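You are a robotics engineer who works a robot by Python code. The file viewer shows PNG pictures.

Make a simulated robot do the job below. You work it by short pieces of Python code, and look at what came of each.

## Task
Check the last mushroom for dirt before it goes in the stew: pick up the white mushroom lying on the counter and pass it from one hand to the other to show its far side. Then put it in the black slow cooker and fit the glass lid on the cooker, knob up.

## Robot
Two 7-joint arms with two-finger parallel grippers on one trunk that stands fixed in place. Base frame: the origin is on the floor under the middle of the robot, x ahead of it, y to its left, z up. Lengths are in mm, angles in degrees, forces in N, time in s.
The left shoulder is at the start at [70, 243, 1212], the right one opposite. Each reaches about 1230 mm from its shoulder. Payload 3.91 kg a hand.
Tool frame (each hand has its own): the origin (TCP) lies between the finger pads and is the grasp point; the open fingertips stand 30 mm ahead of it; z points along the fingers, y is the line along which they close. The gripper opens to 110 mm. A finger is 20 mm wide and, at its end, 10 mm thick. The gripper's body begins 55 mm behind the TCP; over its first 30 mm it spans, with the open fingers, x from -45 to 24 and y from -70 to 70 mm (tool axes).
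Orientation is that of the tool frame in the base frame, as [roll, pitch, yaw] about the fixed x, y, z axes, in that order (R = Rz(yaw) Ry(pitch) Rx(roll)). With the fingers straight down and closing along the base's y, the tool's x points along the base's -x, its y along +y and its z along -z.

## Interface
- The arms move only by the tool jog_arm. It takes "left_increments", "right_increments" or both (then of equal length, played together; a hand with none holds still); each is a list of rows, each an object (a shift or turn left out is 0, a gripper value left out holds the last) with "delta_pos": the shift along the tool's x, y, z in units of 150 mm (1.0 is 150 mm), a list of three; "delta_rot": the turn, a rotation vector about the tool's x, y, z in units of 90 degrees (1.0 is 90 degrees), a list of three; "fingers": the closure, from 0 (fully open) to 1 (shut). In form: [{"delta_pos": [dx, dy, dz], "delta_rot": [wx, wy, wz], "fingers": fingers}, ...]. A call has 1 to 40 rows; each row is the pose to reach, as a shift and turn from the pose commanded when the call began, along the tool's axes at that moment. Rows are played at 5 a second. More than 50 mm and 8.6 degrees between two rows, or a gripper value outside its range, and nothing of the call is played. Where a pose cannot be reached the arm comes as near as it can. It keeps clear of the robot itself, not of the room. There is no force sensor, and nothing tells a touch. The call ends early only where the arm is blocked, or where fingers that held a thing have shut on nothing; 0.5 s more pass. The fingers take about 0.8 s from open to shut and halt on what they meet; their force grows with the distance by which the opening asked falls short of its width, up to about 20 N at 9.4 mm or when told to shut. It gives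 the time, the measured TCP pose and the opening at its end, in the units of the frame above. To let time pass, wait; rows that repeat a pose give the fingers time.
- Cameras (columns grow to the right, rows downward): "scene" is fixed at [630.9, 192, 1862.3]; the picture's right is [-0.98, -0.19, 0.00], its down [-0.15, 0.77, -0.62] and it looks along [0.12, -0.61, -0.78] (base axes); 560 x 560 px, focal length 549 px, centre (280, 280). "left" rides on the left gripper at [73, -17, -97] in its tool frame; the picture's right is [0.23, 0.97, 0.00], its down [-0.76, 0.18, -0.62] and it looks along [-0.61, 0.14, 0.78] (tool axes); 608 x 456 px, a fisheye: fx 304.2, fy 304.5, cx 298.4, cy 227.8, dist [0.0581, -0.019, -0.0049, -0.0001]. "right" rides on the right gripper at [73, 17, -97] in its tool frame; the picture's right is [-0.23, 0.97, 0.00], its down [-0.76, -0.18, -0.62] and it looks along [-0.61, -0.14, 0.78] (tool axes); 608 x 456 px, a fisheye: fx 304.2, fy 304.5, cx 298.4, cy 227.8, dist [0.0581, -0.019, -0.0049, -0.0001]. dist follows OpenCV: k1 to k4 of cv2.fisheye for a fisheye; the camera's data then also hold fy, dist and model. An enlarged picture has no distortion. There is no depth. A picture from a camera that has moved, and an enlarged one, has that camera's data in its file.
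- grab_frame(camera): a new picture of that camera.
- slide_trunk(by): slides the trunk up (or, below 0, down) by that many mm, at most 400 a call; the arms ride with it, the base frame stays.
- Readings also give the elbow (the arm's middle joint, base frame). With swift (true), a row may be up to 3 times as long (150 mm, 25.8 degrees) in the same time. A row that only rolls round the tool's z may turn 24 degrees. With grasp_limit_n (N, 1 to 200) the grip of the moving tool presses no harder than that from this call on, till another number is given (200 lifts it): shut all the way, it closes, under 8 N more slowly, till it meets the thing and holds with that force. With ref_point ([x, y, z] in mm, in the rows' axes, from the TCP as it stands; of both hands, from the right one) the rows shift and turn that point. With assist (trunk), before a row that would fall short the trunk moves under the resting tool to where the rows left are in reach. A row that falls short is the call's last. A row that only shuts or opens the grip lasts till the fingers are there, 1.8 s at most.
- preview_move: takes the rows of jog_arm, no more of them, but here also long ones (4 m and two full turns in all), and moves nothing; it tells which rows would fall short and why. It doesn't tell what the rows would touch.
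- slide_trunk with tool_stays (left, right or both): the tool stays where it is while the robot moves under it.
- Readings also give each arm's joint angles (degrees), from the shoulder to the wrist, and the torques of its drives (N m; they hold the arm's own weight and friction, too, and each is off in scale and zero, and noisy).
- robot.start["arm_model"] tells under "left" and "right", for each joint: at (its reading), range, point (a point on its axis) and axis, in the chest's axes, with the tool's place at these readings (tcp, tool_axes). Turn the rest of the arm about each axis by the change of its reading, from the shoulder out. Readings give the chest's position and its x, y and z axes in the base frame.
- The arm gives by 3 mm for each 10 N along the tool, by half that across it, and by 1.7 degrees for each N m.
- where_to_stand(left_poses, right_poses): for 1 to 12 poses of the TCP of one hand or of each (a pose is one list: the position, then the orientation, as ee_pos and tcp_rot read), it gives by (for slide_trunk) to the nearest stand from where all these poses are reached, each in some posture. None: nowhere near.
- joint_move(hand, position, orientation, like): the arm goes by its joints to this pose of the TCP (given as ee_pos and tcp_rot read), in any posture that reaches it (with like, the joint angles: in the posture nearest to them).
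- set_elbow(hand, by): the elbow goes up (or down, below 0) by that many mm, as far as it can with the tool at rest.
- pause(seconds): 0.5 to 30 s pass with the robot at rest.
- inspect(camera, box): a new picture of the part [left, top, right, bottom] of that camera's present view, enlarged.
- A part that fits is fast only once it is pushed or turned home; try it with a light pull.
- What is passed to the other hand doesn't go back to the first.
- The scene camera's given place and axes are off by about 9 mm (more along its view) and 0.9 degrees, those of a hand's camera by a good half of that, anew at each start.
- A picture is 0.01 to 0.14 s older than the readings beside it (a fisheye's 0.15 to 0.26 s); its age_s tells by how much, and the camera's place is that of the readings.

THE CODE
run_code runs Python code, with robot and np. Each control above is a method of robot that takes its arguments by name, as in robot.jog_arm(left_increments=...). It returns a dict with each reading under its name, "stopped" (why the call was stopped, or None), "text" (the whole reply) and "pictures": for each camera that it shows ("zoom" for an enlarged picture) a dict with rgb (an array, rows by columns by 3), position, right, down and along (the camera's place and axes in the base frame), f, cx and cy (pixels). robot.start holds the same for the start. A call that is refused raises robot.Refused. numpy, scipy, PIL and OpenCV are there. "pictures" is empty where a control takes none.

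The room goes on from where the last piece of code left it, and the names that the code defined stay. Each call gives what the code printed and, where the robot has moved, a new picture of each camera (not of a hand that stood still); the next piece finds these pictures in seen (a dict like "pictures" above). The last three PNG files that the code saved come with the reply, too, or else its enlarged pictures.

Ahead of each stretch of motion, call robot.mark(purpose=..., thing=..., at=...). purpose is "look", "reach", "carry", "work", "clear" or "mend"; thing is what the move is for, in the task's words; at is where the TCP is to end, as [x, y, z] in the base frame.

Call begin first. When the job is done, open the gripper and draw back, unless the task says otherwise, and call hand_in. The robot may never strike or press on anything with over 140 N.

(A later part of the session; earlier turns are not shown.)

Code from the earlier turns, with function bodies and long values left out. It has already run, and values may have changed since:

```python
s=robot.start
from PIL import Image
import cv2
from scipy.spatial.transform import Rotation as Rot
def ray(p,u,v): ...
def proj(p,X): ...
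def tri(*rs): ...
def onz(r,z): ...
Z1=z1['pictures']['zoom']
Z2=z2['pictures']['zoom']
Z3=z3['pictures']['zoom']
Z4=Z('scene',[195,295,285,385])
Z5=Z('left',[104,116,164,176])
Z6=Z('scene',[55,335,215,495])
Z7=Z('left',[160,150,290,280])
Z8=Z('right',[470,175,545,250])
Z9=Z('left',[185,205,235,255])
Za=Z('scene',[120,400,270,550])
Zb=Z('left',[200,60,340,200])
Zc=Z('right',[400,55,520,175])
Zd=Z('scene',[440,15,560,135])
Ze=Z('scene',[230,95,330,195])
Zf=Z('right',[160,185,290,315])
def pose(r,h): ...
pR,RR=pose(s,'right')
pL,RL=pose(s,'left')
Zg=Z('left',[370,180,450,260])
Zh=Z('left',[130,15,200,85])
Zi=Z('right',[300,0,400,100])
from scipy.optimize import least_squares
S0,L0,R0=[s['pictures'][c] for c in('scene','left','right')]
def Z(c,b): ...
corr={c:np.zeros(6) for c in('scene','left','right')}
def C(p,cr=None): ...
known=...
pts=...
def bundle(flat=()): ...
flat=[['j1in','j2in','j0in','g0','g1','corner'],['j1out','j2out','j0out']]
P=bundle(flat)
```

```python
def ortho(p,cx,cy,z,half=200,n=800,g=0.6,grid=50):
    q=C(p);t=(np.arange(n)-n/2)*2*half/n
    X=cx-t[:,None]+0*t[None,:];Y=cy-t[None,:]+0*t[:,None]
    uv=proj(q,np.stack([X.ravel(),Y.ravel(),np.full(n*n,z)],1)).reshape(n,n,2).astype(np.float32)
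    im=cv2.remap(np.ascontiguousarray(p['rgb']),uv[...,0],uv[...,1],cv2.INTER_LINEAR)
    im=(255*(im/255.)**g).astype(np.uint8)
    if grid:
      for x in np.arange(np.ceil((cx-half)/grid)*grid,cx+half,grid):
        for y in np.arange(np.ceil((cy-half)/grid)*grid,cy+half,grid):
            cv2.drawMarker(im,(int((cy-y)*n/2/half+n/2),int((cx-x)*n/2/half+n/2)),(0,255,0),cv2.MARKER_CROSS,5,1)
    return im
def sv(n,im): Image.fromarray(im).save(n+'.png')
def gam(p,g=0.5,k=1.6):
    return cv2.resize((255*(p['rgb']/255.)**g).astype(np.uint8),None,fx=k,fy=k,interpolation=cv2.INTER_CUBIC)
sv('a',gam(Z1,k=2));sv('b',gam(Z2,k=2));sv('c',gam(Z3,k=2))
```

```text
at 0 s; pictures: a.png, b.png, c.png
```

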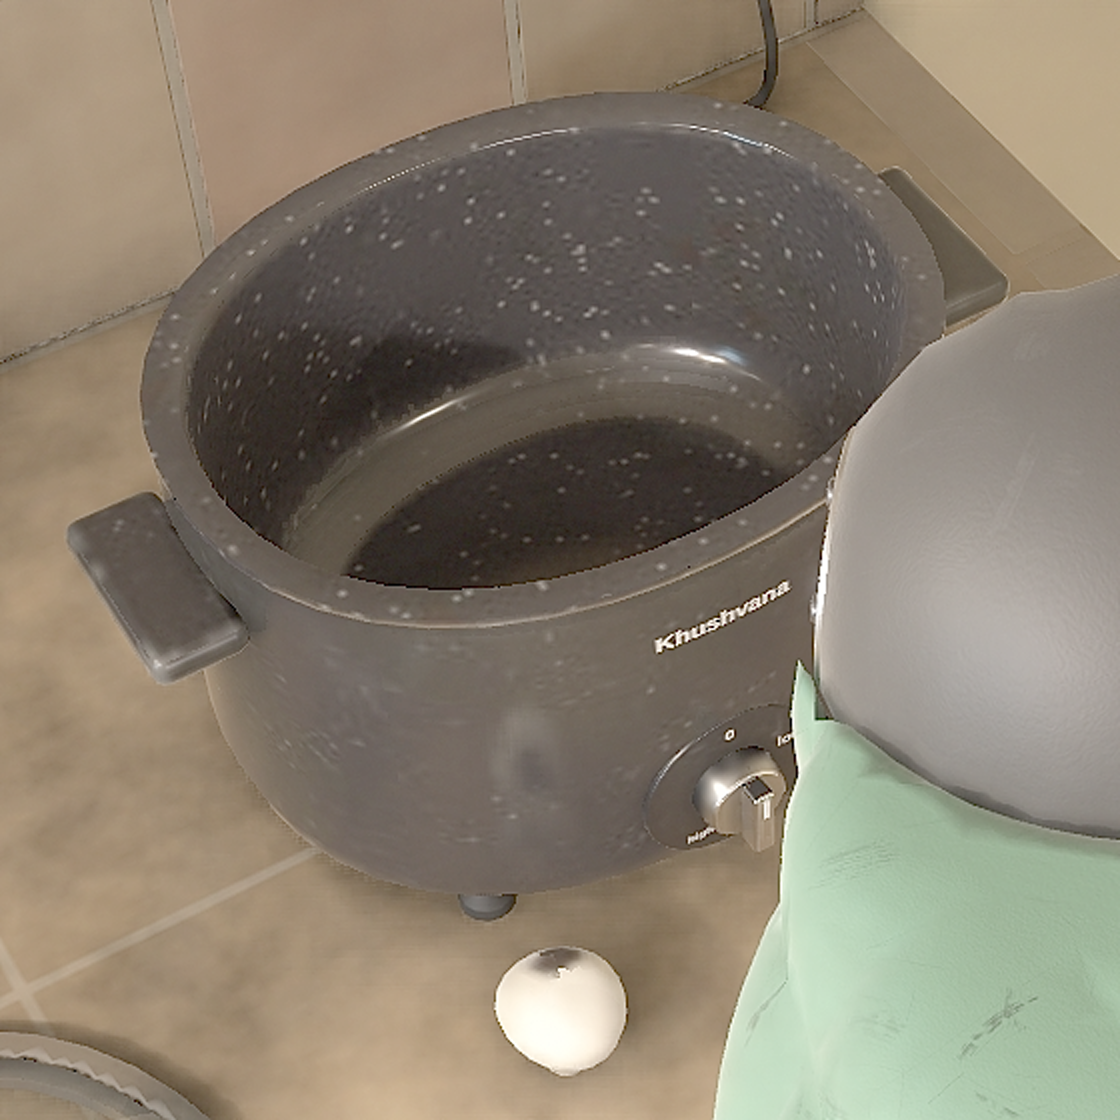

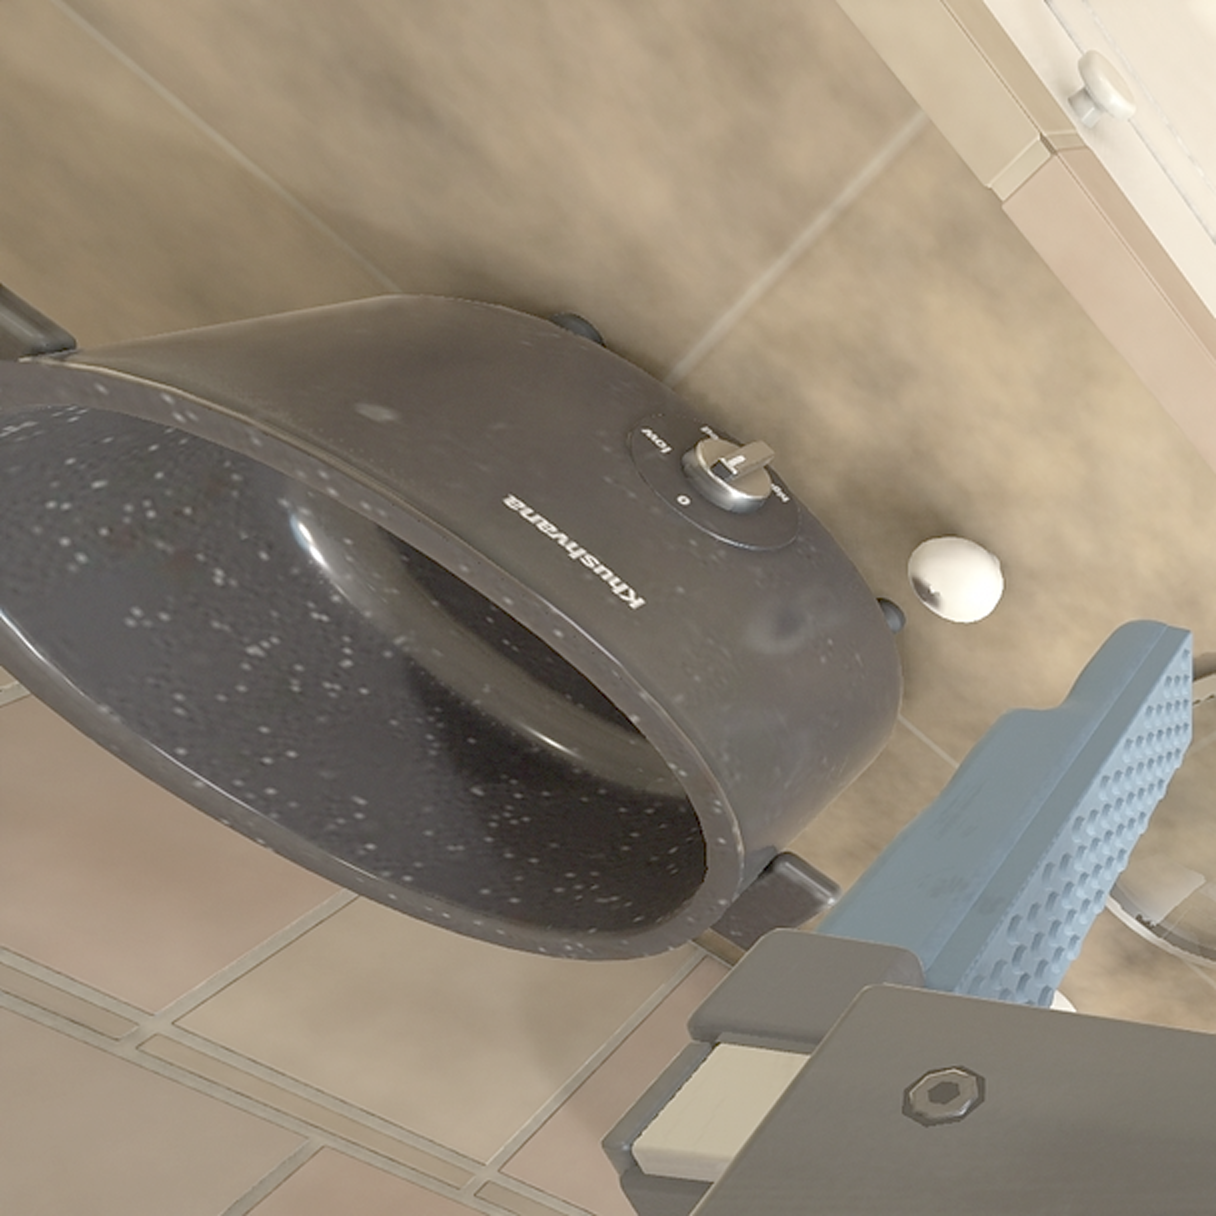

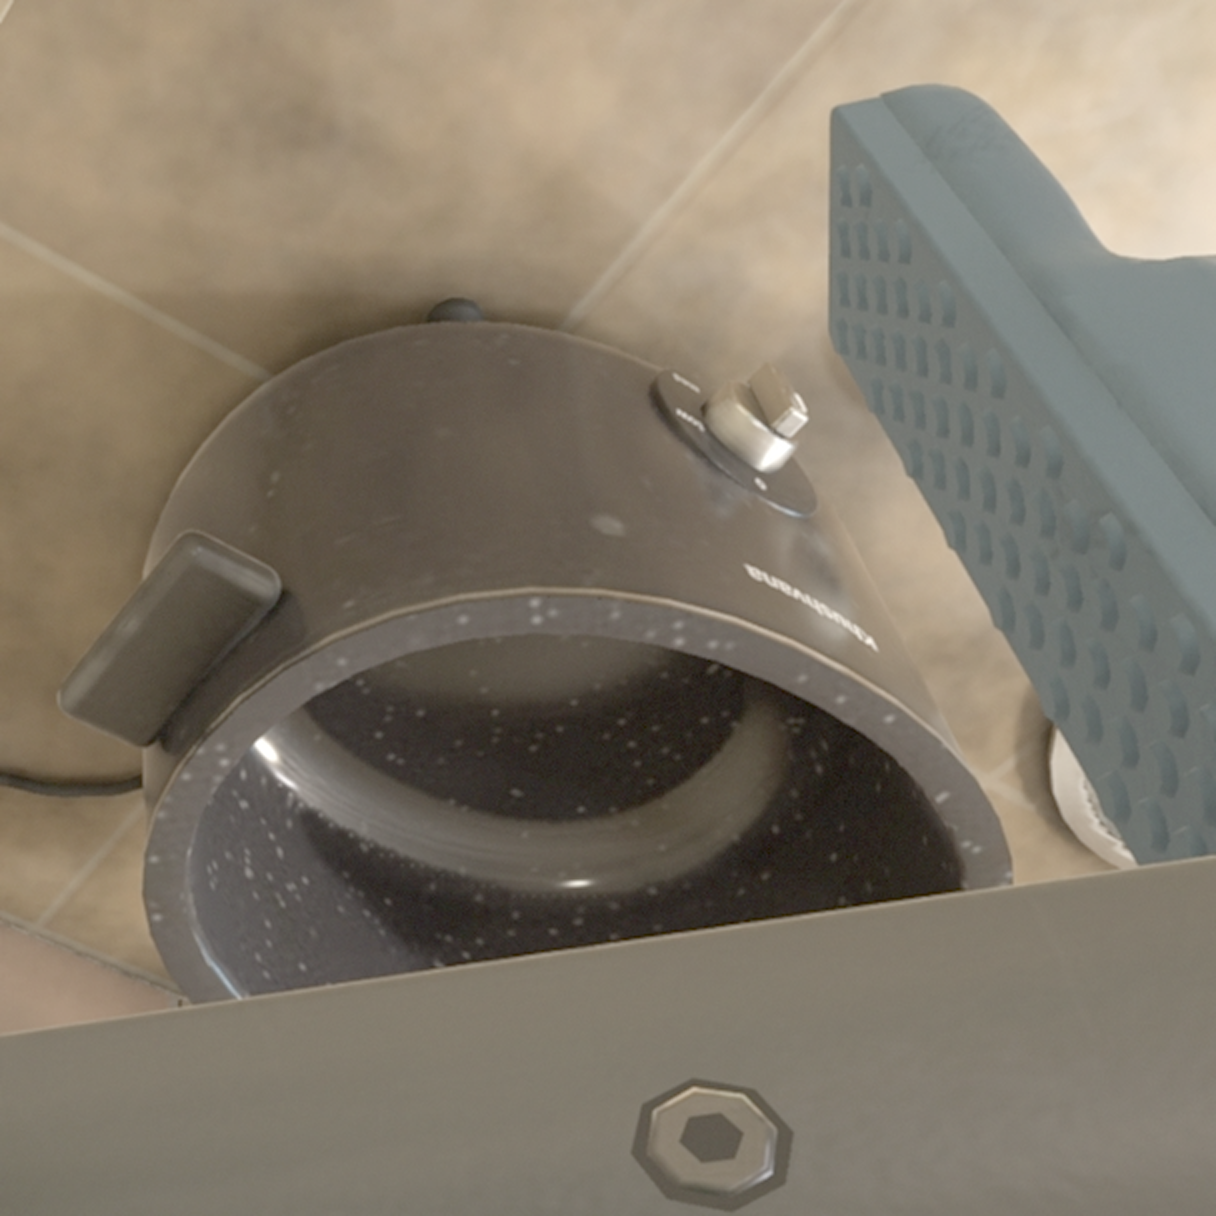

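```python
h2=lambda L:[((u+.5)/2-.5,(v+.5)/2-.5) for u,v in L]
rim_out=[(Z1,h2([(141,400),(148,350),(172,297),(215,250),(300,190),(400,143),(520,106),(620,92),(700,96),(790,122),(870,172),(920,230),(943,290),(800,512),(690,568),(600,603),(500,624),(420,626),(330,611)])),
(Z2,h2([(100,370),(180,393),(300,447),(730,815),(743,860),(650,953),(590,960),(500,947),(400,913),(250,838),(100,742),(20,680)])),
(Z3,h2([(143,880),(152,820),(185,755),(240,700),(320,645),(420,606),(530,590),(640,598),(760,632),(860,680),(950,750),(1000,820),(1012,870),(160,960)]))]
rim_in=[(Z1,h2([(187,420),(200,345),(370,188),(480,146),(580,128),(690,125),(780,150),(905,290),(840,440),(760,497),(650,550),(540,580),(430,589),(340,574),(260,535),(210,482)])),
(Z2,h2([(80,407),(400,535),(500,600),(600,685),(670,775),(705,850),(690,910),(620,935)])),
(Z3,h2([(188,880),(210,800),(255,740),(330,688),(420,648),(540,633),(660,645),(780,685),(880,752),(945,825),(963,880),(215,965)]))]
def fit_oval(obs,x0,fixz=None,fixn=None):
    def f(x):
        cx,cy,z,a,b,th,n=x
        if fixz is not None:z=fixz
        if fixn is not None:n=fixn
        r=[]
        for p,L in obs:
            q=C(p)
            for u,v in L:
                X=onz(ray(q,u,v),z)[:2]-[cx,cy];c,s_=np.cos(np.radians(th)),np.sin(np.radians(th))
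                l=np.array([c*X[0]+s_*X[1],-s_*X[0]+c*X[1]])
                k=(abs(l[0]/a)**n+abs(l[1]/b)**n)**(1/n)
                r.append(np.linalg.norm(l)*(1-1/k))
        return np.array(r)
    so=least_squares(f,x0,loss='soft_l1');print(so.x.round(2),'rms',np.sqrt(np.mean(so.fun**2)).round(2),'max',abs(so.fun).max().round(1));return so.x
ro=fit_oval(rim_out,[880,-550,1090,160,120,45,2])
ri=fit_oval(rim_in,[880,-550,1090,150,110,45,2])
lid_out=[(Z6,[(36,260),(45,195),(75,140),(130,88),(200,48),(285,31),(360,45),(430,88),(480,145),(512,210),(524,280),(512,360),(470,430),(400,490),(340,514),(280,523),(200,513),(140,480),(90,425),(50,340)]),
(Z7,[(200,99),(290,87),(370,97),(440,127),(500,180),(540,250),(552,320),(535,380),(480,440),(400,485),(330,503),(270,506),(190,496),(120,466),(70,428)]),
(Z8,[(100,220),(170,186),(260,170),(340,182),(400,213),(430,255),(436,295),(415,360),(370,420),(330,456)])]
lo=fit_oval(lid_out,[990,-195,925,150,120,120,2])
sv('a',np.hstack([ortho(Z1,ro[0],ro[1],ro[2],n=600),ortho(Z3,ro[0],ro[1],ro[2],n=600)]))
sv('b',np.hstack([ortho(Z6,lo[0],lo[1],lo[2],n=600),ortho(Z7,lo[0],lo[1],lo[2],n=600)]))
print(tri(ray(C(Z1),381,396),ray(C(Z2),370,230),ray(C(Z3),398,208)))
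print('cab',tri(ray(C(S0),107,176),ray(C(L0),55,369)))
```

```text
[ 879.11 -554.   1091.61  146.08  120.84   45.      2.25] rms 0.96 max 2.9
[ 878.34 -553.55 1091.03  132.93  106.17   45.05    2.12] rms 0.82 max 2.3
[ 990.3  -195.43  921.98  146.15  120.66  138.16    2.18] rms 1.28 max 3.6
(array([ 777.582, -452.086,  977.477]), [3.4, 4.3, 1.3])
cab (array([1023.624, -383.663, 1323.244]), [3.0, 3.0])
at 0 s; pictures: a.png, b.png
```

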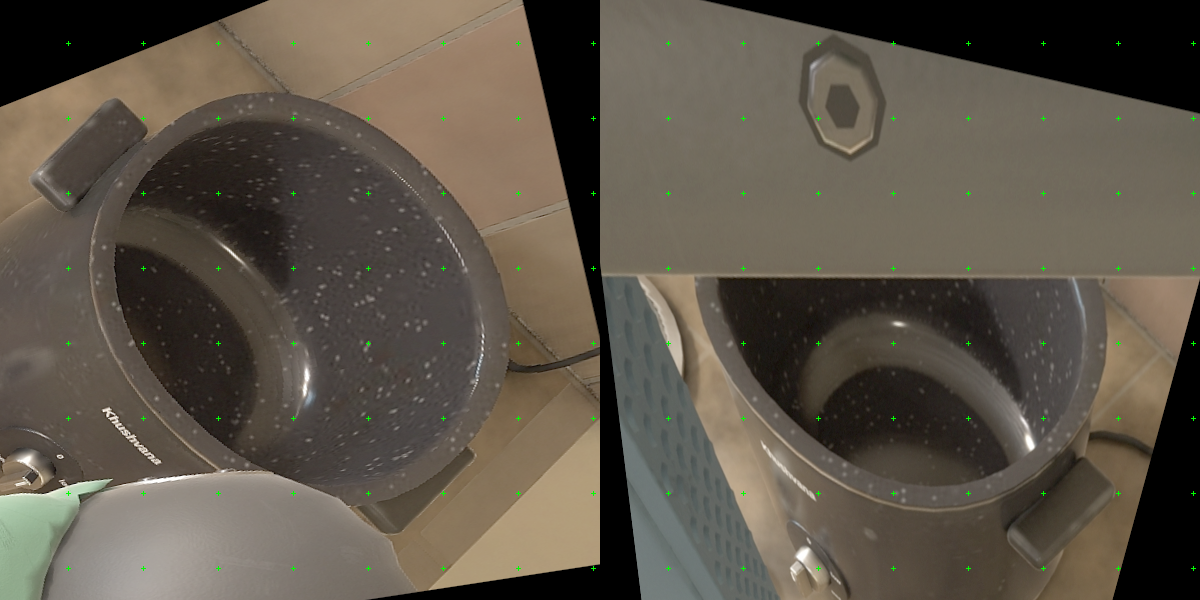

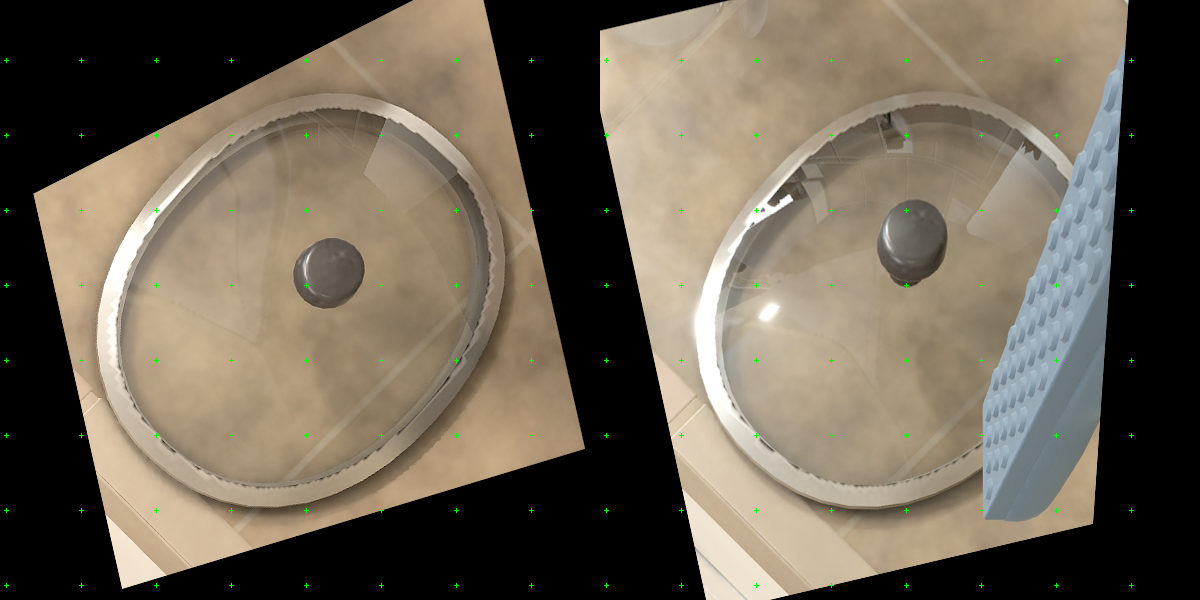

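```python
print('stem',tri(ray(C(Z4),288,345),ray(C(Z5),405,284)),onz(ray(C(Z4),288,352),918),onz(ray(C(Z5),414,276),918))
print('dark',tri(ray(C(Z4),278,226),ray(C(Z5),255,352)))
from scipy.spatial.transform import Slerp
from scipy.interpolate import CubicSpline
def ori(head,tilt=0):
    # tool x (camera side) heads to 'head'; tilt>0 leans the wrist toward that heading
    n=np.array([np.cos(np.radians(head)),np.sin(np.radians(head)),0]);t=np.radians(tilt);U=np.array([0,0,1.])
    z=-np.cos(t)*U-np.sin(t)*n;x=np.cos(t)*n-np.sin(t)*U
    return np.stack([x,np.cross(z,x),z],1)
eul=lambda R:Rot.from_matrix(R).as_euler('xyz',degrees=True)
st=dict(s)
def row(h,p,R,w=None):
    p0,R0_=pose(st,h)
    d={'delta_pos':(R0_.T@(np.array(p)-p0)/150).tolist(),'delta_rot':(Rot.from_matrix(R0_.T@R).as_rotvec(degrees=True)/90).tolist()}
    if w is not None:d['fingers']=float(np.clip(1-w/110,0,1))
    return d
def ease(t,a=0.25):
    t=np.clip(t,0,1);v=1/(1-a)
    return np.where(t<a,v*t*t/2/a,np.where(t>1-a,1-v*(1-t)**2/2/a,v*(t-a/2)))
def path(h,ctrl,R1,n,rot=(0,1),w=None):
    # Bezier from the present pose through control points, eased by arc length
    from scipy.special import comb
    p0,R0_=pose(st,h);Pc=np.array([p0]+[np.array(c,float) for c in ctrl]);k=len(Pc)-1
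    u=np.linspace(0,1,400);B=sum(comb(k,i)*(u**i*(1-u)**(k-i))[:,None]*Pc[i] for i in range(k+1))
    L=np.r_[0,np.cumsum(np.linalg.norm(np.diff(B,axis=0),axis=1))]+u*1e-6
    t=np.arange(1,n+1)/n;e=ease(t)
    ps=np.stack([np.interp(e*L[-1],L,B[:,j]) for j in range(3)],1)
    Rs=Slerp([0,1],Rot.from_matrix([R0_,R1]))(np.clip(ease((t-rot[0])/(rot[1]-rot[0])),0,1)).as_matrix()
    w0=st[h+'_width']
    return [(ps[i],Rs[i],None if w is None else w) for i in range(n)]
def chk(h,pa):
    p0,R0_=pose(st,h);ps=np.array([p0]+[a[0] for a in pa]);Rs=[R0_]+[a[1] for a in pa]
    print(h,'max step',np.linalg.norm(np.diff(ps,axis=0),axis=1).max().round(1),max(np.degrees(Rot.from_matrix(Rs[i].T@Rs[i+1]).magnitude()) for i in range(len(pa))).round(1))
def args(**k): return {h+'_increments':[row(h,*a) for a in pa] for h,pa in k.items()}
def prev(**k):
    for h in k:chk(h,k[h])
    print(robot.preview_move(**args(**k))['text'])
def go(extra={},**k):
    r=robot.jog_arm(**args(**k),**extra);st.update(r);print(r['text']);return r
M=np.array([833.8,-374.5,938.])
Rg=ori(112,30);pg=M-15*Rg[:,2];ppre=pg-85*Rg[:,2]
pa=path('left',[ppre-120*Rg[:,2],ppre],Rg,16,rot=(0,.9),w=80)
prev(left=pa+[(pg,Rg,80)])
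H=np.array([640,-330,1180.])
RLh=ori(125,70);RRh=np.stack([np.cross(-RLh[:,2],RLh[:,0]),-RLh[:,2],RLh[:,0]],1)
print(RRh)
print(robot.where_to_stand(left_poses=[[*pg,*eul(Rg)],[*H,*eul(RLh)]],right_poses=[[*H,*eul(RRh)],[895,-538,985,*eul(ori(225))],[895,-538,1200,*eul(ori(225))],[990,-195,980,*eul(ori(225))],[879,-554,1160,*eul(ori(132))]])['text'])
```

```text
stem (array([ 829.871, -364.313,  916.825]), [0.3, 0.3]) [ 828.826 -360.772  918.   ] [ 826.626 -361.49   918.   ]
dark (array([ 836.18 , -383.265,  957.135]), [0.5, 0.5])
left max step 85.0 6.8
left hand would fall short: row 17 (row 17: joint 7 at its end (1 is at the shoulder); short by 54.0 mm and 0.0 degrees; another posture of the arm reaches the last pose; with assist the robot looks for a place from which the rows are in reach)
[[-0.819 -0.539 -0.196]
 [-0.574  0.77   0.28 ]
 [ 0.     0.342 -0.94 ]]
by: 0.0
at 0 s; pictures: scene
```

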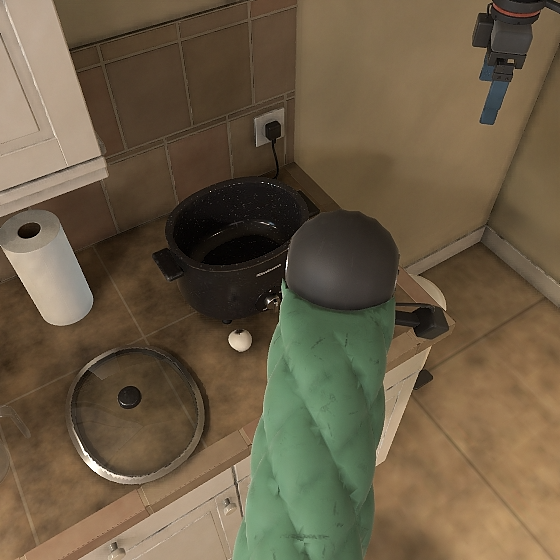

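```python
AM=s['arm_model']
def fk(h,q,r=None):
    r=r or st;m=AM[h];R=np.eye(3);t=np.zeros(3);js=[]
    for i in range(7):
        a=np.array(m['axis'][i]);a/=np.linalg.norm(a);p=np.array(m['point'][i]);js.append(R@p+t)
        Ri=Rot.from_rotvec(a*np.radians(q[i]-m['at'][i])).as_matrix()
        t=R@(p-Ri@p)+t;R=R@Ri
    A=np.array(r['chest axes']).T;c=np.array(r['chest position'])
    return A@(R@m['tcp']+t)+c,A@R@np.array(m['tool_axes']).T,[A@j+c for j in js]
print(fk('left',s['left_joint angles'])[:2])
def ik(h,p,R,q0):
    q=np.array(q0,float)
    def e(q):
        a,b,_=fk(h,q);return np.r_[p-a,200*Rot.from_matrix(R@b.T).as_rotvec()]
    for _ in range(8):
        e0=e(q)
        if np.linalg.norm(e0)<.1:break
        J=np.stack([(e(q+np.eye(7)[i]*.01)-e0)/.01 for i in range(7)],1);q-=np.linalg.pinv(J)@e0
    return q
def sim(h,ways,q=None):
    q=np.array(st[h+'_joint angles'] if q is None else q,float)
    for p1,R1 in ways:
        p0,R0_,_=fk(h,q);sl=Slerp([0,1],Rot.from_matrix([R0_,R1]))
        for t in np.linspace(0,1,13)[1:]:q=ik(h,p0+(np.array(p1)-p0)*t,sl(t).as_matrix(),q)
        print('  ',q.round(0),'elbow',fk(h,q)[2][3].round(0))
    return q
def lean(head,lh,tilt):
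    n=np.array([np.cos(np.radians(lh)),np.sin(np.radians(lh)),0])
    return Rot.from_rotvec(np.cross([0,0,1],n)*np.radians(tilt)).as_matrix()@ori(head)
for hd,lh,tl in [(112,112,30),(125,120,30),(135,125,30),(145,130,30),(200,112,30)]:
    Rg=lean(hd,lh,tl);pg=M-15*Rg[:,2];print(hd,lh,tl)
    sim('left',[(pg-85*Rg[:,2],Rg),(pg,Rg),(H,ori(135,70)),(H,ori(150,60))])
```

```text
(array([ 626.966,  -78.923, 1364.894]), array([[-1.   , -0.002,  0.005],
       [-0.002,  1.   , -0.004],
       [-0.005, -0.004, -1.   ]]))
112 112 30
   [  81.    2.  -80.   77. -104.   67. -174.] elbow [ 606.  227. 1135.]
   [  78.   -3.  -83.   69. -106.   63. -177.] elbow [ 597.  180. 1101.]
   [  77.    6.  -75.  114. -157.   70. -119.] elbow [ 600.  267. 1098.]
   [  79.    1.  -74.  111. -153.   89. -112.] elbow [ 604.  217. 1121.]
125 120 30
   [  82.    2.  -82.   79. -108.   67. -157.] elbow [ 608.  225. 1145.]
   [  79.   -3.  -85.   70. -110.   62. -161.] elbow [ 598.  180. 1110.]
   [  80.    7.  -78.  114. -156.   68. -115.] elbow [ 605.  275. 1130.]
   [  83.    2.  -77.  111. -150.   87. -109.] elbow [ 609.  225. 1153.]
135 125 30
   [  83.    2.  -84.   80. -110.   67. -145.] elbow [ 608.  223. 1152.]
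   [  79.   -3.  -86.   71. -112.   63. -149.] elbow [ 599.  178. 1116.]
   [  83.    8.  -80.  114. -155.   67. -112.] elbow [ 608.  280. 1155.]
   [  86.    2.  -80.  111. -149.   85. -106.] elbow [ 611.  230. 1179.]
145 130 30
   [  84.    1.  -85.   81. -112.   68. -134.] elbow [ 609.  219. 1159.]
   [  80.   -3.  -87.   72. -114.   63. -137.] elbow [ 600.  176. 1122.]
   [  86.    8.  -83.  114. -155.   65. -108.] elbow [ 610.  283. 1181.]
   [  89.    3.  -82.  111. -147.   83. -103.] elbow [ 612.  235. 1206.]
200 112 30
   [  81.    2.  -81.   77. -104.   67.  -86.] elbow [ 606.  227. 1136.]
   [  78.   -3.  -83.   69. -106.   63.  -89.] elbow [ 597.  180. 1102.]
   [  99.    8.  -94.  114. -153.   60.  -95.] elbow [ 605.  286. 1290.]
   [ 102.    3.  -93.  111. -140.   75.  -92.] elbow [ 601.  240. 1319.]
at 0 s; pictures: none, as the robot has not moved
```

```python
Rg=ori(122,30);pg=M-15*Rg[:,2];ppre=pg-85*Rg[:,2]
pa=path('left',[ppre-120*Rg[:,2],ppre],Rg,15,rot=(0,.9),w=80)
chk('left',pa)
t=robot.preview_move(**args(left=pa+[(pg,Rg,80)]))['text'];print(t)
if 'fall short' not in t or 'no row' in t.lower():
    robot.mark(purpose='reach',thing='white mushroom',at=pg.tolist())
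    r=go(left=pa)
```

```text
left max step 40.1 6.4
every row is in reach
time: 4.2
left_ee_pos: [805.5, -333.9, 1026.0]
left_tcp_rot: [-179.8, 30.1, 122.1]
left_width: 80.1
left_joint angles: [89.3, 3.2, -90.4, 81.8, -102.5, 61.1, -156.3]
left_joint torques: [49.71, -0.85, 28.85, 2.51, -0.08, -0.57, -0.14]
left_elbow: [612.5, 239.6, 1204.0]
right_ee_pos: [476.2, -616.3, 1412.7]
right_tcp_rot: [179.9, -0.1, -180.0]
right_width: 110.0
right_joint angles: [23.4, 114.8, 4.2, 108.3, 122.1, -108.0, 19.2]
right_joint torques: [7.49, 35.44, 13.44, -5.9, -0.67, -0.2, 0.57]
right_elbow: [11.7, -733.8, 1436.4]
left joints allow a turn about the tool's z of: [10.0, -350.0]
trunk travel left (down, up): [-657.0, 283.0]
chest position: [9.3, -6.9, 1209.7]
chest axes: [[1.0, 0.0, -0.0076], [0.0, 1.0, 0.0054], [0.0076, -0.0054, 1.0]]
at 4 s; pictures: scene, left
```

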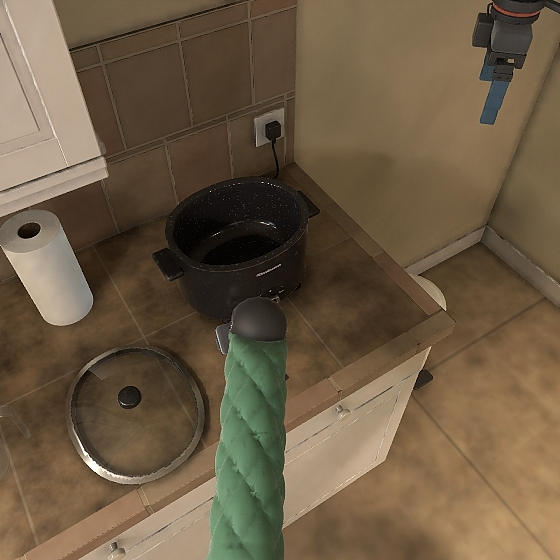

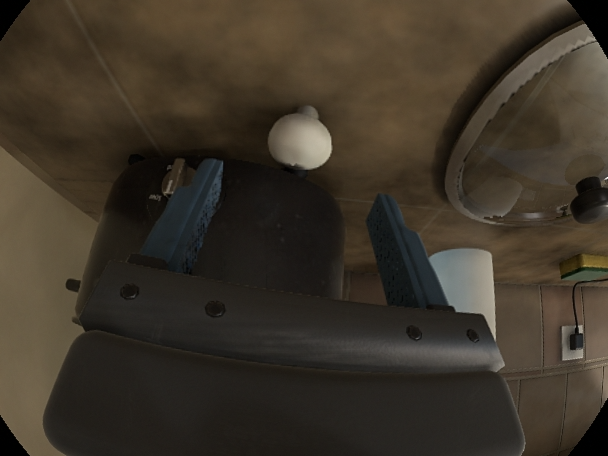

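```python
L1=seen['left'];L1['cam']='left'
Y1=Z('left',[250,85,350,185]);Y2=Z('left',[430,15,608,235]);Y3=Z('scene',[145,160,325,340])
```

```text
at 4 s; pictures: 026_zoom.png, 027_zoom.png, 028_zoom.png
```

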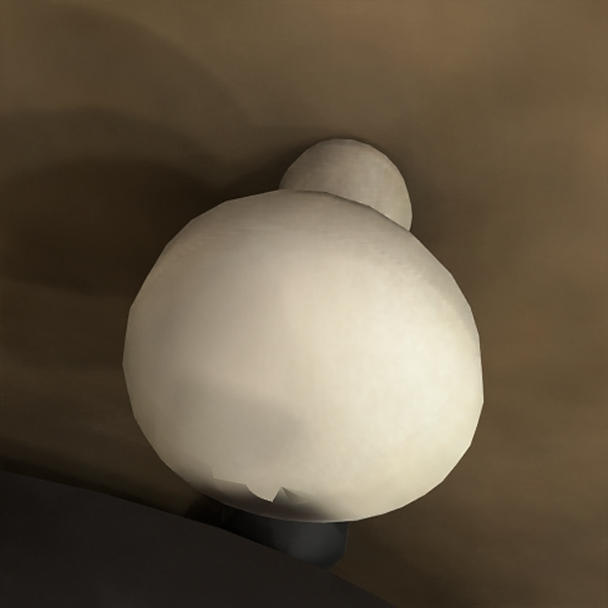

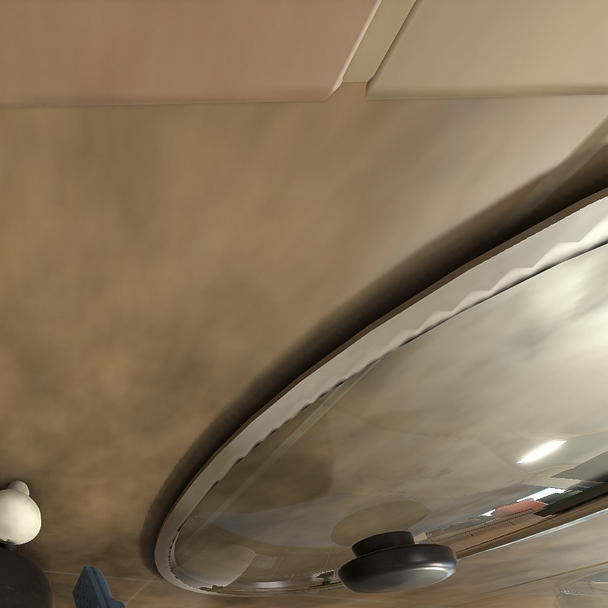

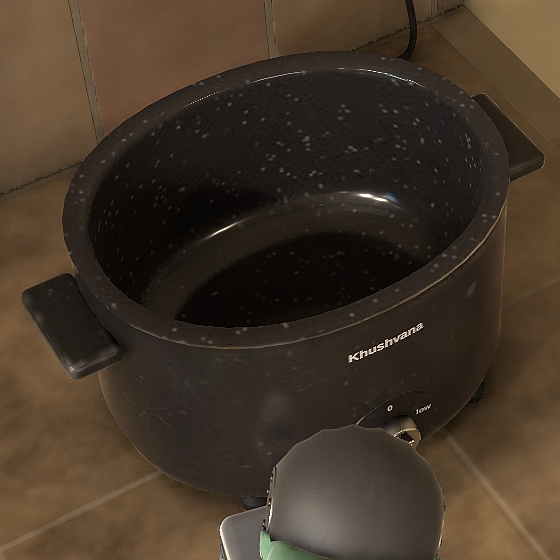

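```python
print(proj(C(Y1),P['mush']),proj(C(Y1),P['notch']),proj(C(Y2),P['j1in']),proj(C(Y2),P['knob']))
pts['mush'].append((Y1,303,355));pts['j1in'].append((Y2,347,100))
Y4=Z('left',[560,170,608,230])
P=bundle(flat)
o,d=ray(C(Y1),123,360);_,d2=ray(C(Y1),484,395);print('diam',np.arccos(d@d2)*np.linalg.norm(P['mush']-o))
o,d=ray(C(Y1),310,190);_,d2=ray(C(Y1),295,520);print('diam',np.arccos(d@d2)*np.linalg.norm(P['mush']-o))
print('stem',onz(ray(C(Y1),345,140),916),onz(ray(C(Y1),345,200),922))
```

```text
[[303.915 366.449]] [[284.179 485.842]] [[347.632  89.228]] [[390.983 566.826]]
k [-0.9 -1.1] k [-0.5 -0.6] k [-0.4  0.1] k [1.6 1.7] k [ 1.  -1.8] k [-0.3  2.1] k [ 1.3 -3.2] k [-1.9  2.7] k [0.1 0.7] k [ 1.6 -5. ] 
 notch [ 835.2 -376.4  956.8] [-0.  -0.1] [ 0. -0.]
 mush [ 836.4 -378.1  934.4] [-1.6 -3.1] [-0.1 -4.9] [1.3 0.7]
 K [ 814.3 -450.7 1058.4] [-0.   0.7] [-0.4  0.4] [-0.  -0.2]
 a [ 778.  -488.6 1057.3] [-0.4 -1.5] [ 0.6 -1. ] [0.1 0.4]
 j1in [ 790.  -202.9  914.2] [-1.3 -0.4] [-0.1  1.4] [-0.2 -0.1] [0.4 1.2] [-0.7 -0.7]
 j1out [ 764.6 -177.6  913.5] [0.9 0.6] [-0.7  0.8] [ 0.3 -0.6]
 j2in [930.5 -61.4 914.6] [ 0.7 -0.1] [1.6 0.1] [-1.6  0.2]
 j2out [906.5 -36.5 913.5] [0.7 1.4] [-0.9  0.2] [0.4 0.2]
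 j0in [ 647.7 -344.3  914.1] [-0.6  1. ] [ 0.1 -1. ]
 j0out [ 622.6 -319.4  914. ] [0.1 0.7] [-0.5 -0.8]
 g0 [ 623.8 -372.2  913.8] [-0.4 -0.3] [0.5 0.4]
 g1 [ 839.9 -155.7  913.9] [1.2 1.2] [-0.6  0. ] [0.6 0.8]
 sockbr [ 867.4 -941.3 1018.9] [0.  0.1] [-0.  0.]
 sockbl [ 926.1 -882.6 1017.6] [0.9 2.5] [-0.2  0.6]
 socktr [ 869.3 -942.1 1102.3] [-0.1 -0.4] [ 0.  -0.1]
 corner [ 847.8 -974.3  914.3] [-2.1  2.2] [-0.5 -0.3]
 knob [ 991.5 -195.9  966.9] [0.1 0.5] [-0.3  0.2]
 dknob [ 810.3 -135.2  642.5] [-1.6 -1.9] [ 0.7 -0.6]
 {'scene': array([ 1.412, -5.801, -8.417,  0.356, -0.813, -1.279]), 'left': array([  0.264,  -3.87 , -11.428,  -0.216,  -0.118,  -0.044]), 'right': array([-0.669,  2.61 , -1.02 ,  0.091, -0.123, -0.167])} 16.690217936886214
diam 47.249716188316796
diam 41.235672342259
stem [ 825.703 -362.53   916.   ] [ 828.771 -364.716  922.   ]
at 4 s; pictures: 029_zoom.png
```

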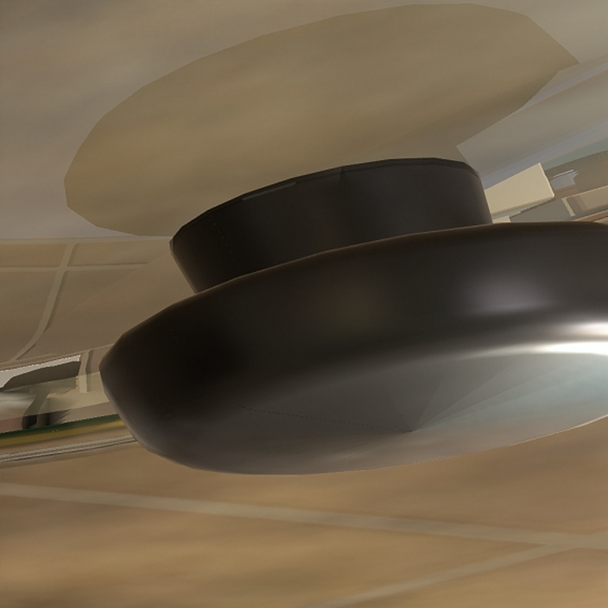

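```python
pts['notch'].append((Y1,281,488));pts['j1in'][-1]=(Y2,350,92)
P=bundle(flat)
M=np.array([835.2,-376.3,937.5]);pg=M-16*Rg[:,2]
pa=path('left',[pg],Rg,6)
robot.mark(purpose='reach',thing='white mushroom',at=pg.tolist())
r=go(left=pa+[(pg,Rg,0)],extra={'grasp_limit_n':9})
```

```text
k [-0.9 -0.9] k [-0.6 -0.5] k [-0.4 -0. ] k [1.4 1.7] k [ 0.8 -1.9] k [-0.5  2.3] k [ 1.5 -3.4] k [-1.7  2.8] k [0.2 0.5] k [ 1.5 -5.1] 
 notch [ 833.9 -375.7  957.2] [1. 0.] [-0.6 -1. ] [0.5 0.1]
 mush [ 835.4 -376.8  935.6] [-2.  -2.9] [ 0.4 -3.2] [0.7 0.5]
 K [ 813.7 -450.1 1058.2] [-0.2  0.8] [-0.5  0.5] [-0.  -0.3]
 a [ 777.5 -488.1 1057.2] [-0.6 -1.4] [ 0.5 -0.9] [0.1 0.3]
 j1in [ 789.  -202.4  914.5] [-1.3 -0.2] [0.2 1.2] [-0.  -0.2] [0.6 0.9] [-0.7 -0.5]
 j1out [ 763.6 -177.1  913.9] [0.8 0.5] [-0.7  0.7] [ 0.3 -0.5]
 j2in [929.2 -61.  915. ] [ 0.8 -0.2] [1.8 0.2] [-1.7  0.1]
 j2out [905.2 -36.1 914. ] [0.7 1.3] [-0.7  0.3] [0.3 0.1]
 j0in [ 647.  -343.8  914.4] [-0.7  0.9] [ 0.2 -0.9]
 j0out [ 621.9 -318.9  914.3] [0.1 0.6] [-0.4 -0.6]
 g0 [ 623.1 -371.7  914. ] [-0.4 -0.4] [0.6 0.5]
 g1 [ 838.8 -155.2  914.2] [1.2 1.1] [-0.5  0. ] [0.5 0.8]
 sockbr [ 866.7 -940.3 1018.8] [0.  0.1] [-0.  0.]
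 sockbl [ 925.3 -881.7 1017.4] [0.9 2.5] [-0.2  0.6]
 socktr [ 868.8 -941.2 1102.1] [-0.1 -0.3] [ 0.  -0.1]
 corner [ 846.9 -972.9  914.6] [-2.   2.1] [-0.5 -0.2]
 knob [ 990.4 -195.4  966.8] [0.1 0.5] [-0.3  0.2]
 dknob [ 808.8 -134.6  643.4] [-1.7 -1.9] [ 0.7 -0.6]
 {'scene': array([ 0.973, -5.847, -8.173,  0.328, -0.758, -1.348]), 'left': array([  0.087,  -3.645, -11.337,  -0.13 ,  -0.06 ,  -0.019]), 'right': array([-0.83 ,  2.793, -1.011,  0.161, -0.066, -0.179])} 15.733322231076743
time: 8.2
left_ee_pos: [833.2, -369.0, 949.1]
left_tcp_rot: [-180.0, 29.7, 122.0]
left_width: 44.4
left_joint angles: [85.0, -1.8, -92.9, 72.6, -104.0, 57.1, -160.1]
left_joint torques: [51.64, -2.74, 28.04, 2.92, 0.11, -0.5, -0.22]
left_elbow: [605.1, 185.2, 1162.5]
right_ee_pos: [476.2, -616.3, 1412.7]
right_tcp_rot: [179.9, -0.1, -180.0]
right_width: 110.0
right_joint angles: [23.4, 114.8, 4.3, 108.3, 122.1, -108.0, 19.2]
right_joint torques: [8.2, 36.84, 13.64, -5.71, -0.48, -0.29, 0.67]
right_elbow: [11.7, -733.8, 1436.4]
left joints allow a turn about the tool's z of: [10.0, -350.0]
trunk travel left (down, up): [-657.0, 283.0]
chest position: [9.5, -7.3, 1209.7]
chest axes: [[1.0, 0.0, -0.0077], [0.0, 1.0, 0.0058], [0.0077, -0.0058, 1.0]]
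at 8 s; pictures: scene, left
```

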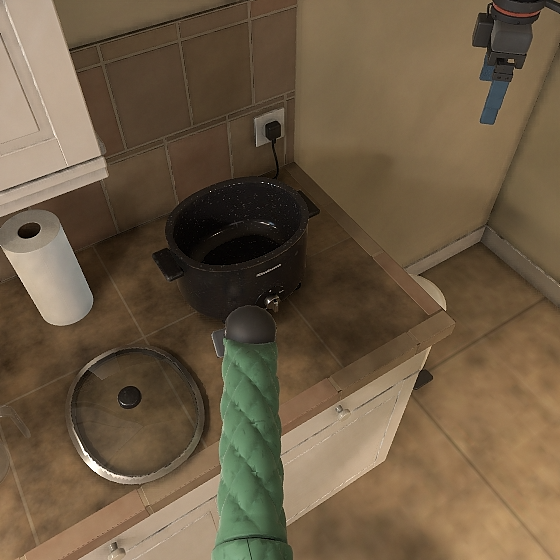

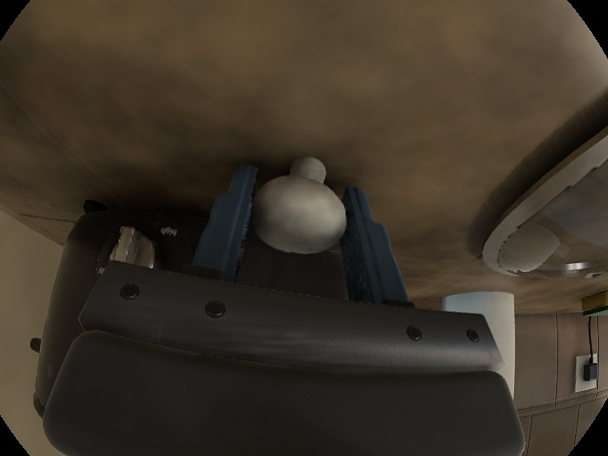

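```python
L2=seen['left'];L2['cam']='left'
pL2,RL2=pose(st,'left')
X,e=tri(ray(C(L2),299.5,214.5),ray(C(Y1),303,355),ray(C(Z5),326,323));mL=RL2.T@(X-pL2);print(X,e,mL)
H=np.array([660,-400,1140.])
RLh=ori(125,80);RRh=np.stack([np.cross(-RLh[:,2],RLh[:,0]),-RLh[:,2],RLh[:,0]],1)
pLh=H-16*RLh[:,2];pRh=H-14*RRh[:,2];pRpre=pRh-75*RRh[:,2]
sim('left',[(pg-85*Rg[:,2],Rg),(pLh,RLh),(pLh-200*RLh[:,2],RLh)])
q=sim('right',[(pRpre,RRh),(pRh,RRh),([890,-543,1170],ori(225)),([890,-543,985],ori(225)),([890,-543,1170],ori(225)),([990,-195,1100],ori(225)),([990,-195,985],ori(225)),([879,-554,1160],ori(132))])
paL=path('left',[pg-130*Rg[:,2],pLh],RLh,14,rot=(.15,1))
paR=path('right',[pRpre-130*RRh[:,2],pRpre],RRh,14,w=72)
prev(left=paL,right=paR)
```

```text
[ 834.772 -374.325  938.762] [2.1, 1.6, 1.0] [ 0.475 -1.489 11.631]
   [  89.    2.  -91.   80. -102.   61. -158.] elbow [ 613.  226. 1199.]
   [  76.    5.  -81.  108. -168.   50. -114.] elbow [ 597.  255. 1082.]
   [  76.   20.  -78.  134. -165.   61. -112.] elbow [ 578.  391. 1092.]
   [-26. 127.  28. 107. 131. -79.  -6.] elbow [ 250. -668. 1498.]
   [-30. 126.  27. 111. 127. -72.  -4.] elbow [ 266. -673. 1479.]
   [-49. 137.  33.  72. 126. -77. -35.] elbow [ 401. -600. 1452.]
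   [-61. 136.  32.  75. 123. -63. -33.] elbow [ 438. -606. 1380.]
   [-49. 137.  33.  72. 126. -77. -35.] elbow [ 401. -600. 1452.]
   [-63. 162.  41.  63. 133. -71. -18.] elbow [ 548. -387. 1425.]
   [-69. 163.  40.  64. 131. -64. -17.] elbow [ 570. -384. 1370.]
   [-43. 145.  14.  74. 141. -68.  50.] elbow [ 405. -549. 1510.]
left max step 26.9 5.6
right max step 34.3 3.5
left hand would fall short: row 14 (row 14: joint 5 at its end (1 is at the shoulder); short by 7.0 mm and 2.0 degrees; another posture of the arm reaches the last pose; with assist the robot looks for a place from which the rows are in reach)
at 8 s; pictures: scene
```

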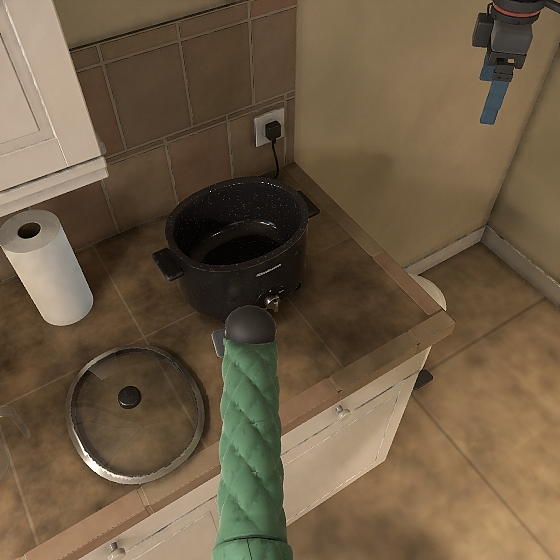

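```python
H=np.array([660,-400,1120.])
RLh=ori(125,66);RRh=np.stack([np.cross(-RLh[:,2],RLh[:,0]),-RLh[:,2],RLh[:,0]],1)
pLh=H-14*RLh[:,2];pRh=H-14*RRh[:,2];pRpre=pRh-75*RRh[:,2]
paL=path('left',[pg-130*Rg[:,2],pLh],RLh,14,rot=(.15,1))
paR=path('right',[pRpre-130*RRh[:,2],pRpre],RRh,14,w=72)
prev(left=paL+[(pLh-200*RLh[:,2],RLh,None)],right=paR+[(pRh,RRh,None)])
away=(np.array([520,-60,1230.]),RLh,None)
for a,b in((225,132),(160,247)):
  seq=[(pRpre,RRh),(pRh,RRh),([890,-543,1170],ori(225)),([890,-543,985],ori(225)),([890,-543,1170],ori(225)),([990,-195,1100],ori(a)),([990,-195,985],ori(a)),([960,-230,1190],ori(a)),([879,-554,1190],ori(b)),([879,-554,1150],ori(b))]
  prev(left=[away]*len(seq),right=[(np.array(p,float),R,None) for p,R in seq])
```

```text
left max step 200.0 4.1
right max step 75.0 4.0
every row is in reach
left max step 522.0 36.4
right max step 368.8 93.0
left hand would fall short: row 1 (row 1: joint 4 at its end (1 is at the shoulder); short by 4.0 mm and 0.0 degrees; the last pose is in reach with the trunk moved by -50.0 mm; with assist the robot looks for a place from which the rows are in reach)
right hand would fall short: row 6, 7, 8, 9 (row 6: joint 1, 2 at its end (1 is at the shoulder); short by 116.0 mm and 0.0 degrees; another posture of the arm reaches the last pose; with assist the robot looks for a place from which the rows are in reach)
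left max step 522.0 36.4
right max step 368.8 87.0
left hand would fall short: row 1 (row 1: joint 4 at its end (1 is at the shoulder); short by 4.0 mm and 0.0 degrees; the last pose is in reach with the trunk moved by -50.0 mm; with assist the robot looks for a place from which the rows are in reach)
right hand would fall short: row 6, 7, 8, 9 (row 6: joint 1, 2 at its end (1 is at the shoulder); short by 116.0 mm and 20.0 degrees; another posture of the arm reaches the last pose; with assist the robot looks for a place from which the rows are in reach)
at 8 s; pictures: scene
```

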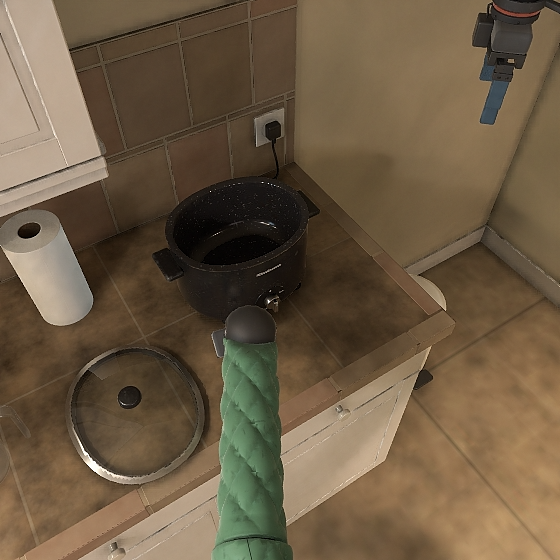

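```python
paL=path('left',[pg-130*Rg[:,2],pLh],RLh,11,rot=(.15,1));chk('left',paL)
robot.mark(purpose='carry',thing='white mushroom',at=pLh.tolist())
r=go(left=paL)
pRpre=pRh-100*RRh[:,2]
q0=np.array(st['right_joint angles'])
for g in ([100,45,-90,105,110,-70,0],[85,45,-80,105,100,-70,0],[115,45,-105,105,120,-70,0]):
    q1=sim('right',[(pRpre,RRh)],q=g)
    print(np.array([fk('right',q0+(q1-q0)*t)[0] for t in np.linspace(0,1,7)]).round(0))
    sim('right',[(pRh,RRh),([890,-543,1170],ori(225)),([890,-543,985],ori(225)),([890,-543,1170],ori(225)),([990,-195,985],ori(225)),([879,-554,1160],ori(132))],q=q1)
```

```text
left max step 32.9 5.2
time: 10.8
left_ee_pos: [650.5, -387.0, 1126.2]
left_tcp_rot: [179.6, 66.3, 124.3]
left_width: 44.4
left_joint angles: [83.8, 5.2, -84.3, 107.7, -149.6, 54.7, -117.8]
left_joint torques: [44.03, -2.62, 29.71, 3.8, -0.59, -0.45, -0.15]
left_elbow: [612.7, 254.9, 1151.9]
right_ee_pos: [476.2, -616.2, 1412.8]
right_tcp_rot: [179.9, -0.1, -180.0]
right_width: 110.0
right_joint angles: [23.0, 115.0, 4.6, 108.0, 122.2, -108.1, 19.1]
right_joint torques: [7.64, 35.25, 14.02, -4.86, -0.45, -0.48, 0.31]
right_elbow: [13.2, -732.9, 1435.3]
left joints allow a turn about the tool's z of: [110.0, -130.0]
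trunk travel left (down, up): [-657.0, 283.0]
chest position: [8.4, -6.7, 1206.0]
chest axes: [[1.0, 0.0001, -0.0071], [0.0, 1.0, 0.0053], [0.0071, -0.0053, 1.0]]
   [ 108.   67.  -92.   99.  124. -103.    3.] elbow [ 301. -729. 1280.]
[[ 467. -610. 1419.]
 [ 467. -656. 1352.]
 [ 497. -661. 1285.]
 [ 546. -629. 1235.]
 [ 602. -571. 1210.]
 [ 651. -502. 1208.]
 [ 687. -438. 1224.]]
   [103.  69. -95. 106. 120. -94.   4.] elbow [ 289. -738. 1253.]
   [105.  54. -98.  72.  97. -97. -27.] elbow [ 408. -659. 1292.]
   [  94.   55. -101.   74.   94.  -84.  -26.] elbow [ 408. -668. 1225.]
   [105.  54. -98.  72.  97. -97. -27.] elbow [ 408. -659. 1292.]
   [ 93.  27. -99.  64.  96. -84.  -9.] elbow [ 567. -459. 1223.]
   [ 107.   55. -101.   73.   98.  -96.   66.] elbow [ 395. -669. 1296.]
   [  97.   67.  -78.   99.  121. -107.    5.] elbow [ 312. -728. 1243.]
[[ 467. -610. 1419.]
 [ 469. -653. 1357.]
 [ 496. -661. 1295.]
 [ 542. -634. 1246.]
 [ 596. -581. 1218.]
 [ 647. -511. 1212.]
 [ 687. -438. 1224.]]
   [ 91.  69. -81. 106. 118. -98.   6.] elbow [ 295. -737. 1217.]
   [  97.   54.  -84.   72.   90. -102.  -27.] elbow [ 415. -659. 1253.]
   [ 86.  56. -87.  74.  88. -89. -26.] elbow [ 406. -669. 1184.]
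   [  97.   54.  -84.   72.   90. -102.  -27.] elbow [ 415. -659. 1253.]
   [ 87.  28. -87.  64.  87. -90.  -9.] elbow [ 566. -461. 1179.]
   [  96.   56.  -84.   73.   90. -102.   66.] elbow [ 403. -670. 1246.]
   [ 122.   66. -110.   99.  128.  -98.   -1.] elbow [ 289. -725. 1326.]
[[ 467. -610. 1419.]
 [ 467. -659. 1344.]
 [ 500. -659. 1271.]
 [ 555. -618. 1220.]
 [ 612. -552. 1199.]
 [ 658. -485. 1202.]
 [ 687. -438. 1224.]]
   [ 117.   68. -113.  106.  124.  -90.    1.] elbow [ 283. -734. 1300.]
   [ 115.   52. -114.   72.  105.  -91.  -28.] elbow [ 401. -651. 1342.]
   [ 104.   53. -117.   74.  102.  -78.  -27.] elbow [ 413. -658. 1275.]
   [ 115.   52. -114.   72.  105.  -91.  -28.] elbow [ 401. -651. 1342.]
   [ 100.   25. -113.   64.  106.  -77.  -10.] elbow [ 568. -445. 1276.]
   [ 119.   52. -122.   73.  109.  -87.   64.] elbow [ 389. -654. 1362.]
at 11 s; pictures: scene, left
```

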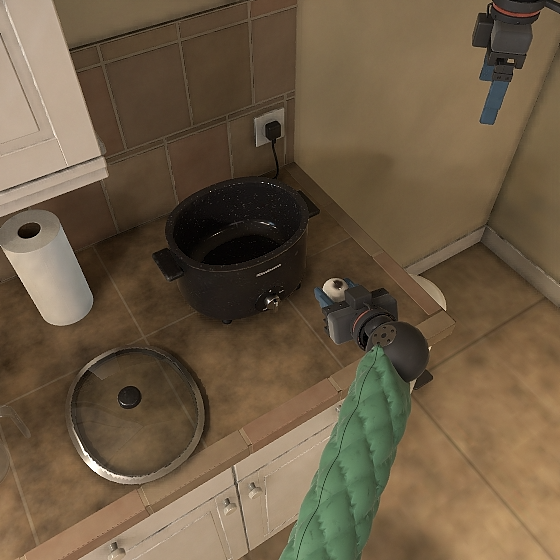

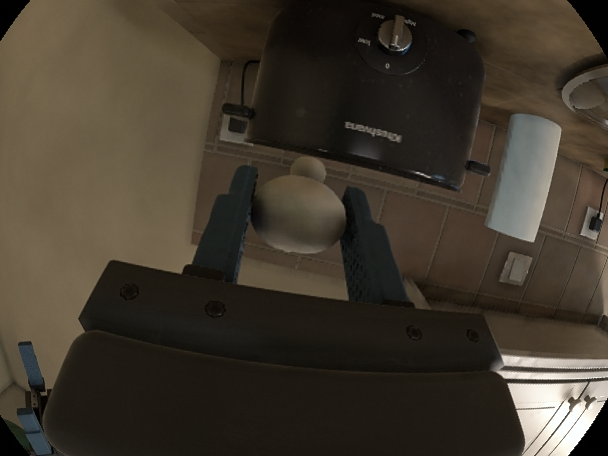

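```python
L3=seen['left'];L3['cam']='left'
W1=Z('scene',[295,255,390,350]);W2=Z('left',[210,0,500,215])
pL3,RL3=pose(st,'left')
q1=sim('right',[(pRpre,RRh)],q=[105,45,-95,105,115,-70,0])
robot.mark(purpose='reach',thing='white mushroom',at=pRh.tolist())
r=robot.joint_move(hand='right',position=pRpre.tolist(),orientation=eul(RRh).tolist(),like=q1.tolist());st.update(r);print(r['text'])
```

```text
[ 113.   67.  -99.   99.  125. -101.    2.] elbow [ 297. -728. 1295.]
time: 17.7
left_ee_pos: [650.9, -387.2, 1126.1]
left_tcp_rot: [179.5, 66.3, 124.2]
left_width: 44.4
left_joint angles: [84.3, 5.1, -84.5, 107.8, -149.6, 54.8, -117.4]
left_joint torques: [43.48, -2.44, 29.85, 3.81, -0.76, -0.52, -0.16]
left_elbow: [609.9, 256.7, 1154.7]
right_ee_pos: [686.8, -438.2, 1223.1]
right_tcp_rot: [155.8, -0.1, -145.0]
right_width: 110.0
right_joint angles: [109.8, 68.0, -93.3, 100.3, 124.4, -102.8, 3.9]
right_joint torques: [29.93, -8.19, 16.39, 0.21, -0.14, -0.46, 0.4]
right_elbow: [292.7, -730.1, 1284.7]
trunk travel left (down, up): [-652.0, 288.0]
chest position: [11.7, -6.0, 1205.3]
chest axes: [[1.0, 0.0001, -0.0093], [0.0, 1.0, 0.005], [0.0093, -0.005, 0.9999]]
at 18 s; pictures: scene, right, 040_zoom.png, 041_zoom.png
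```

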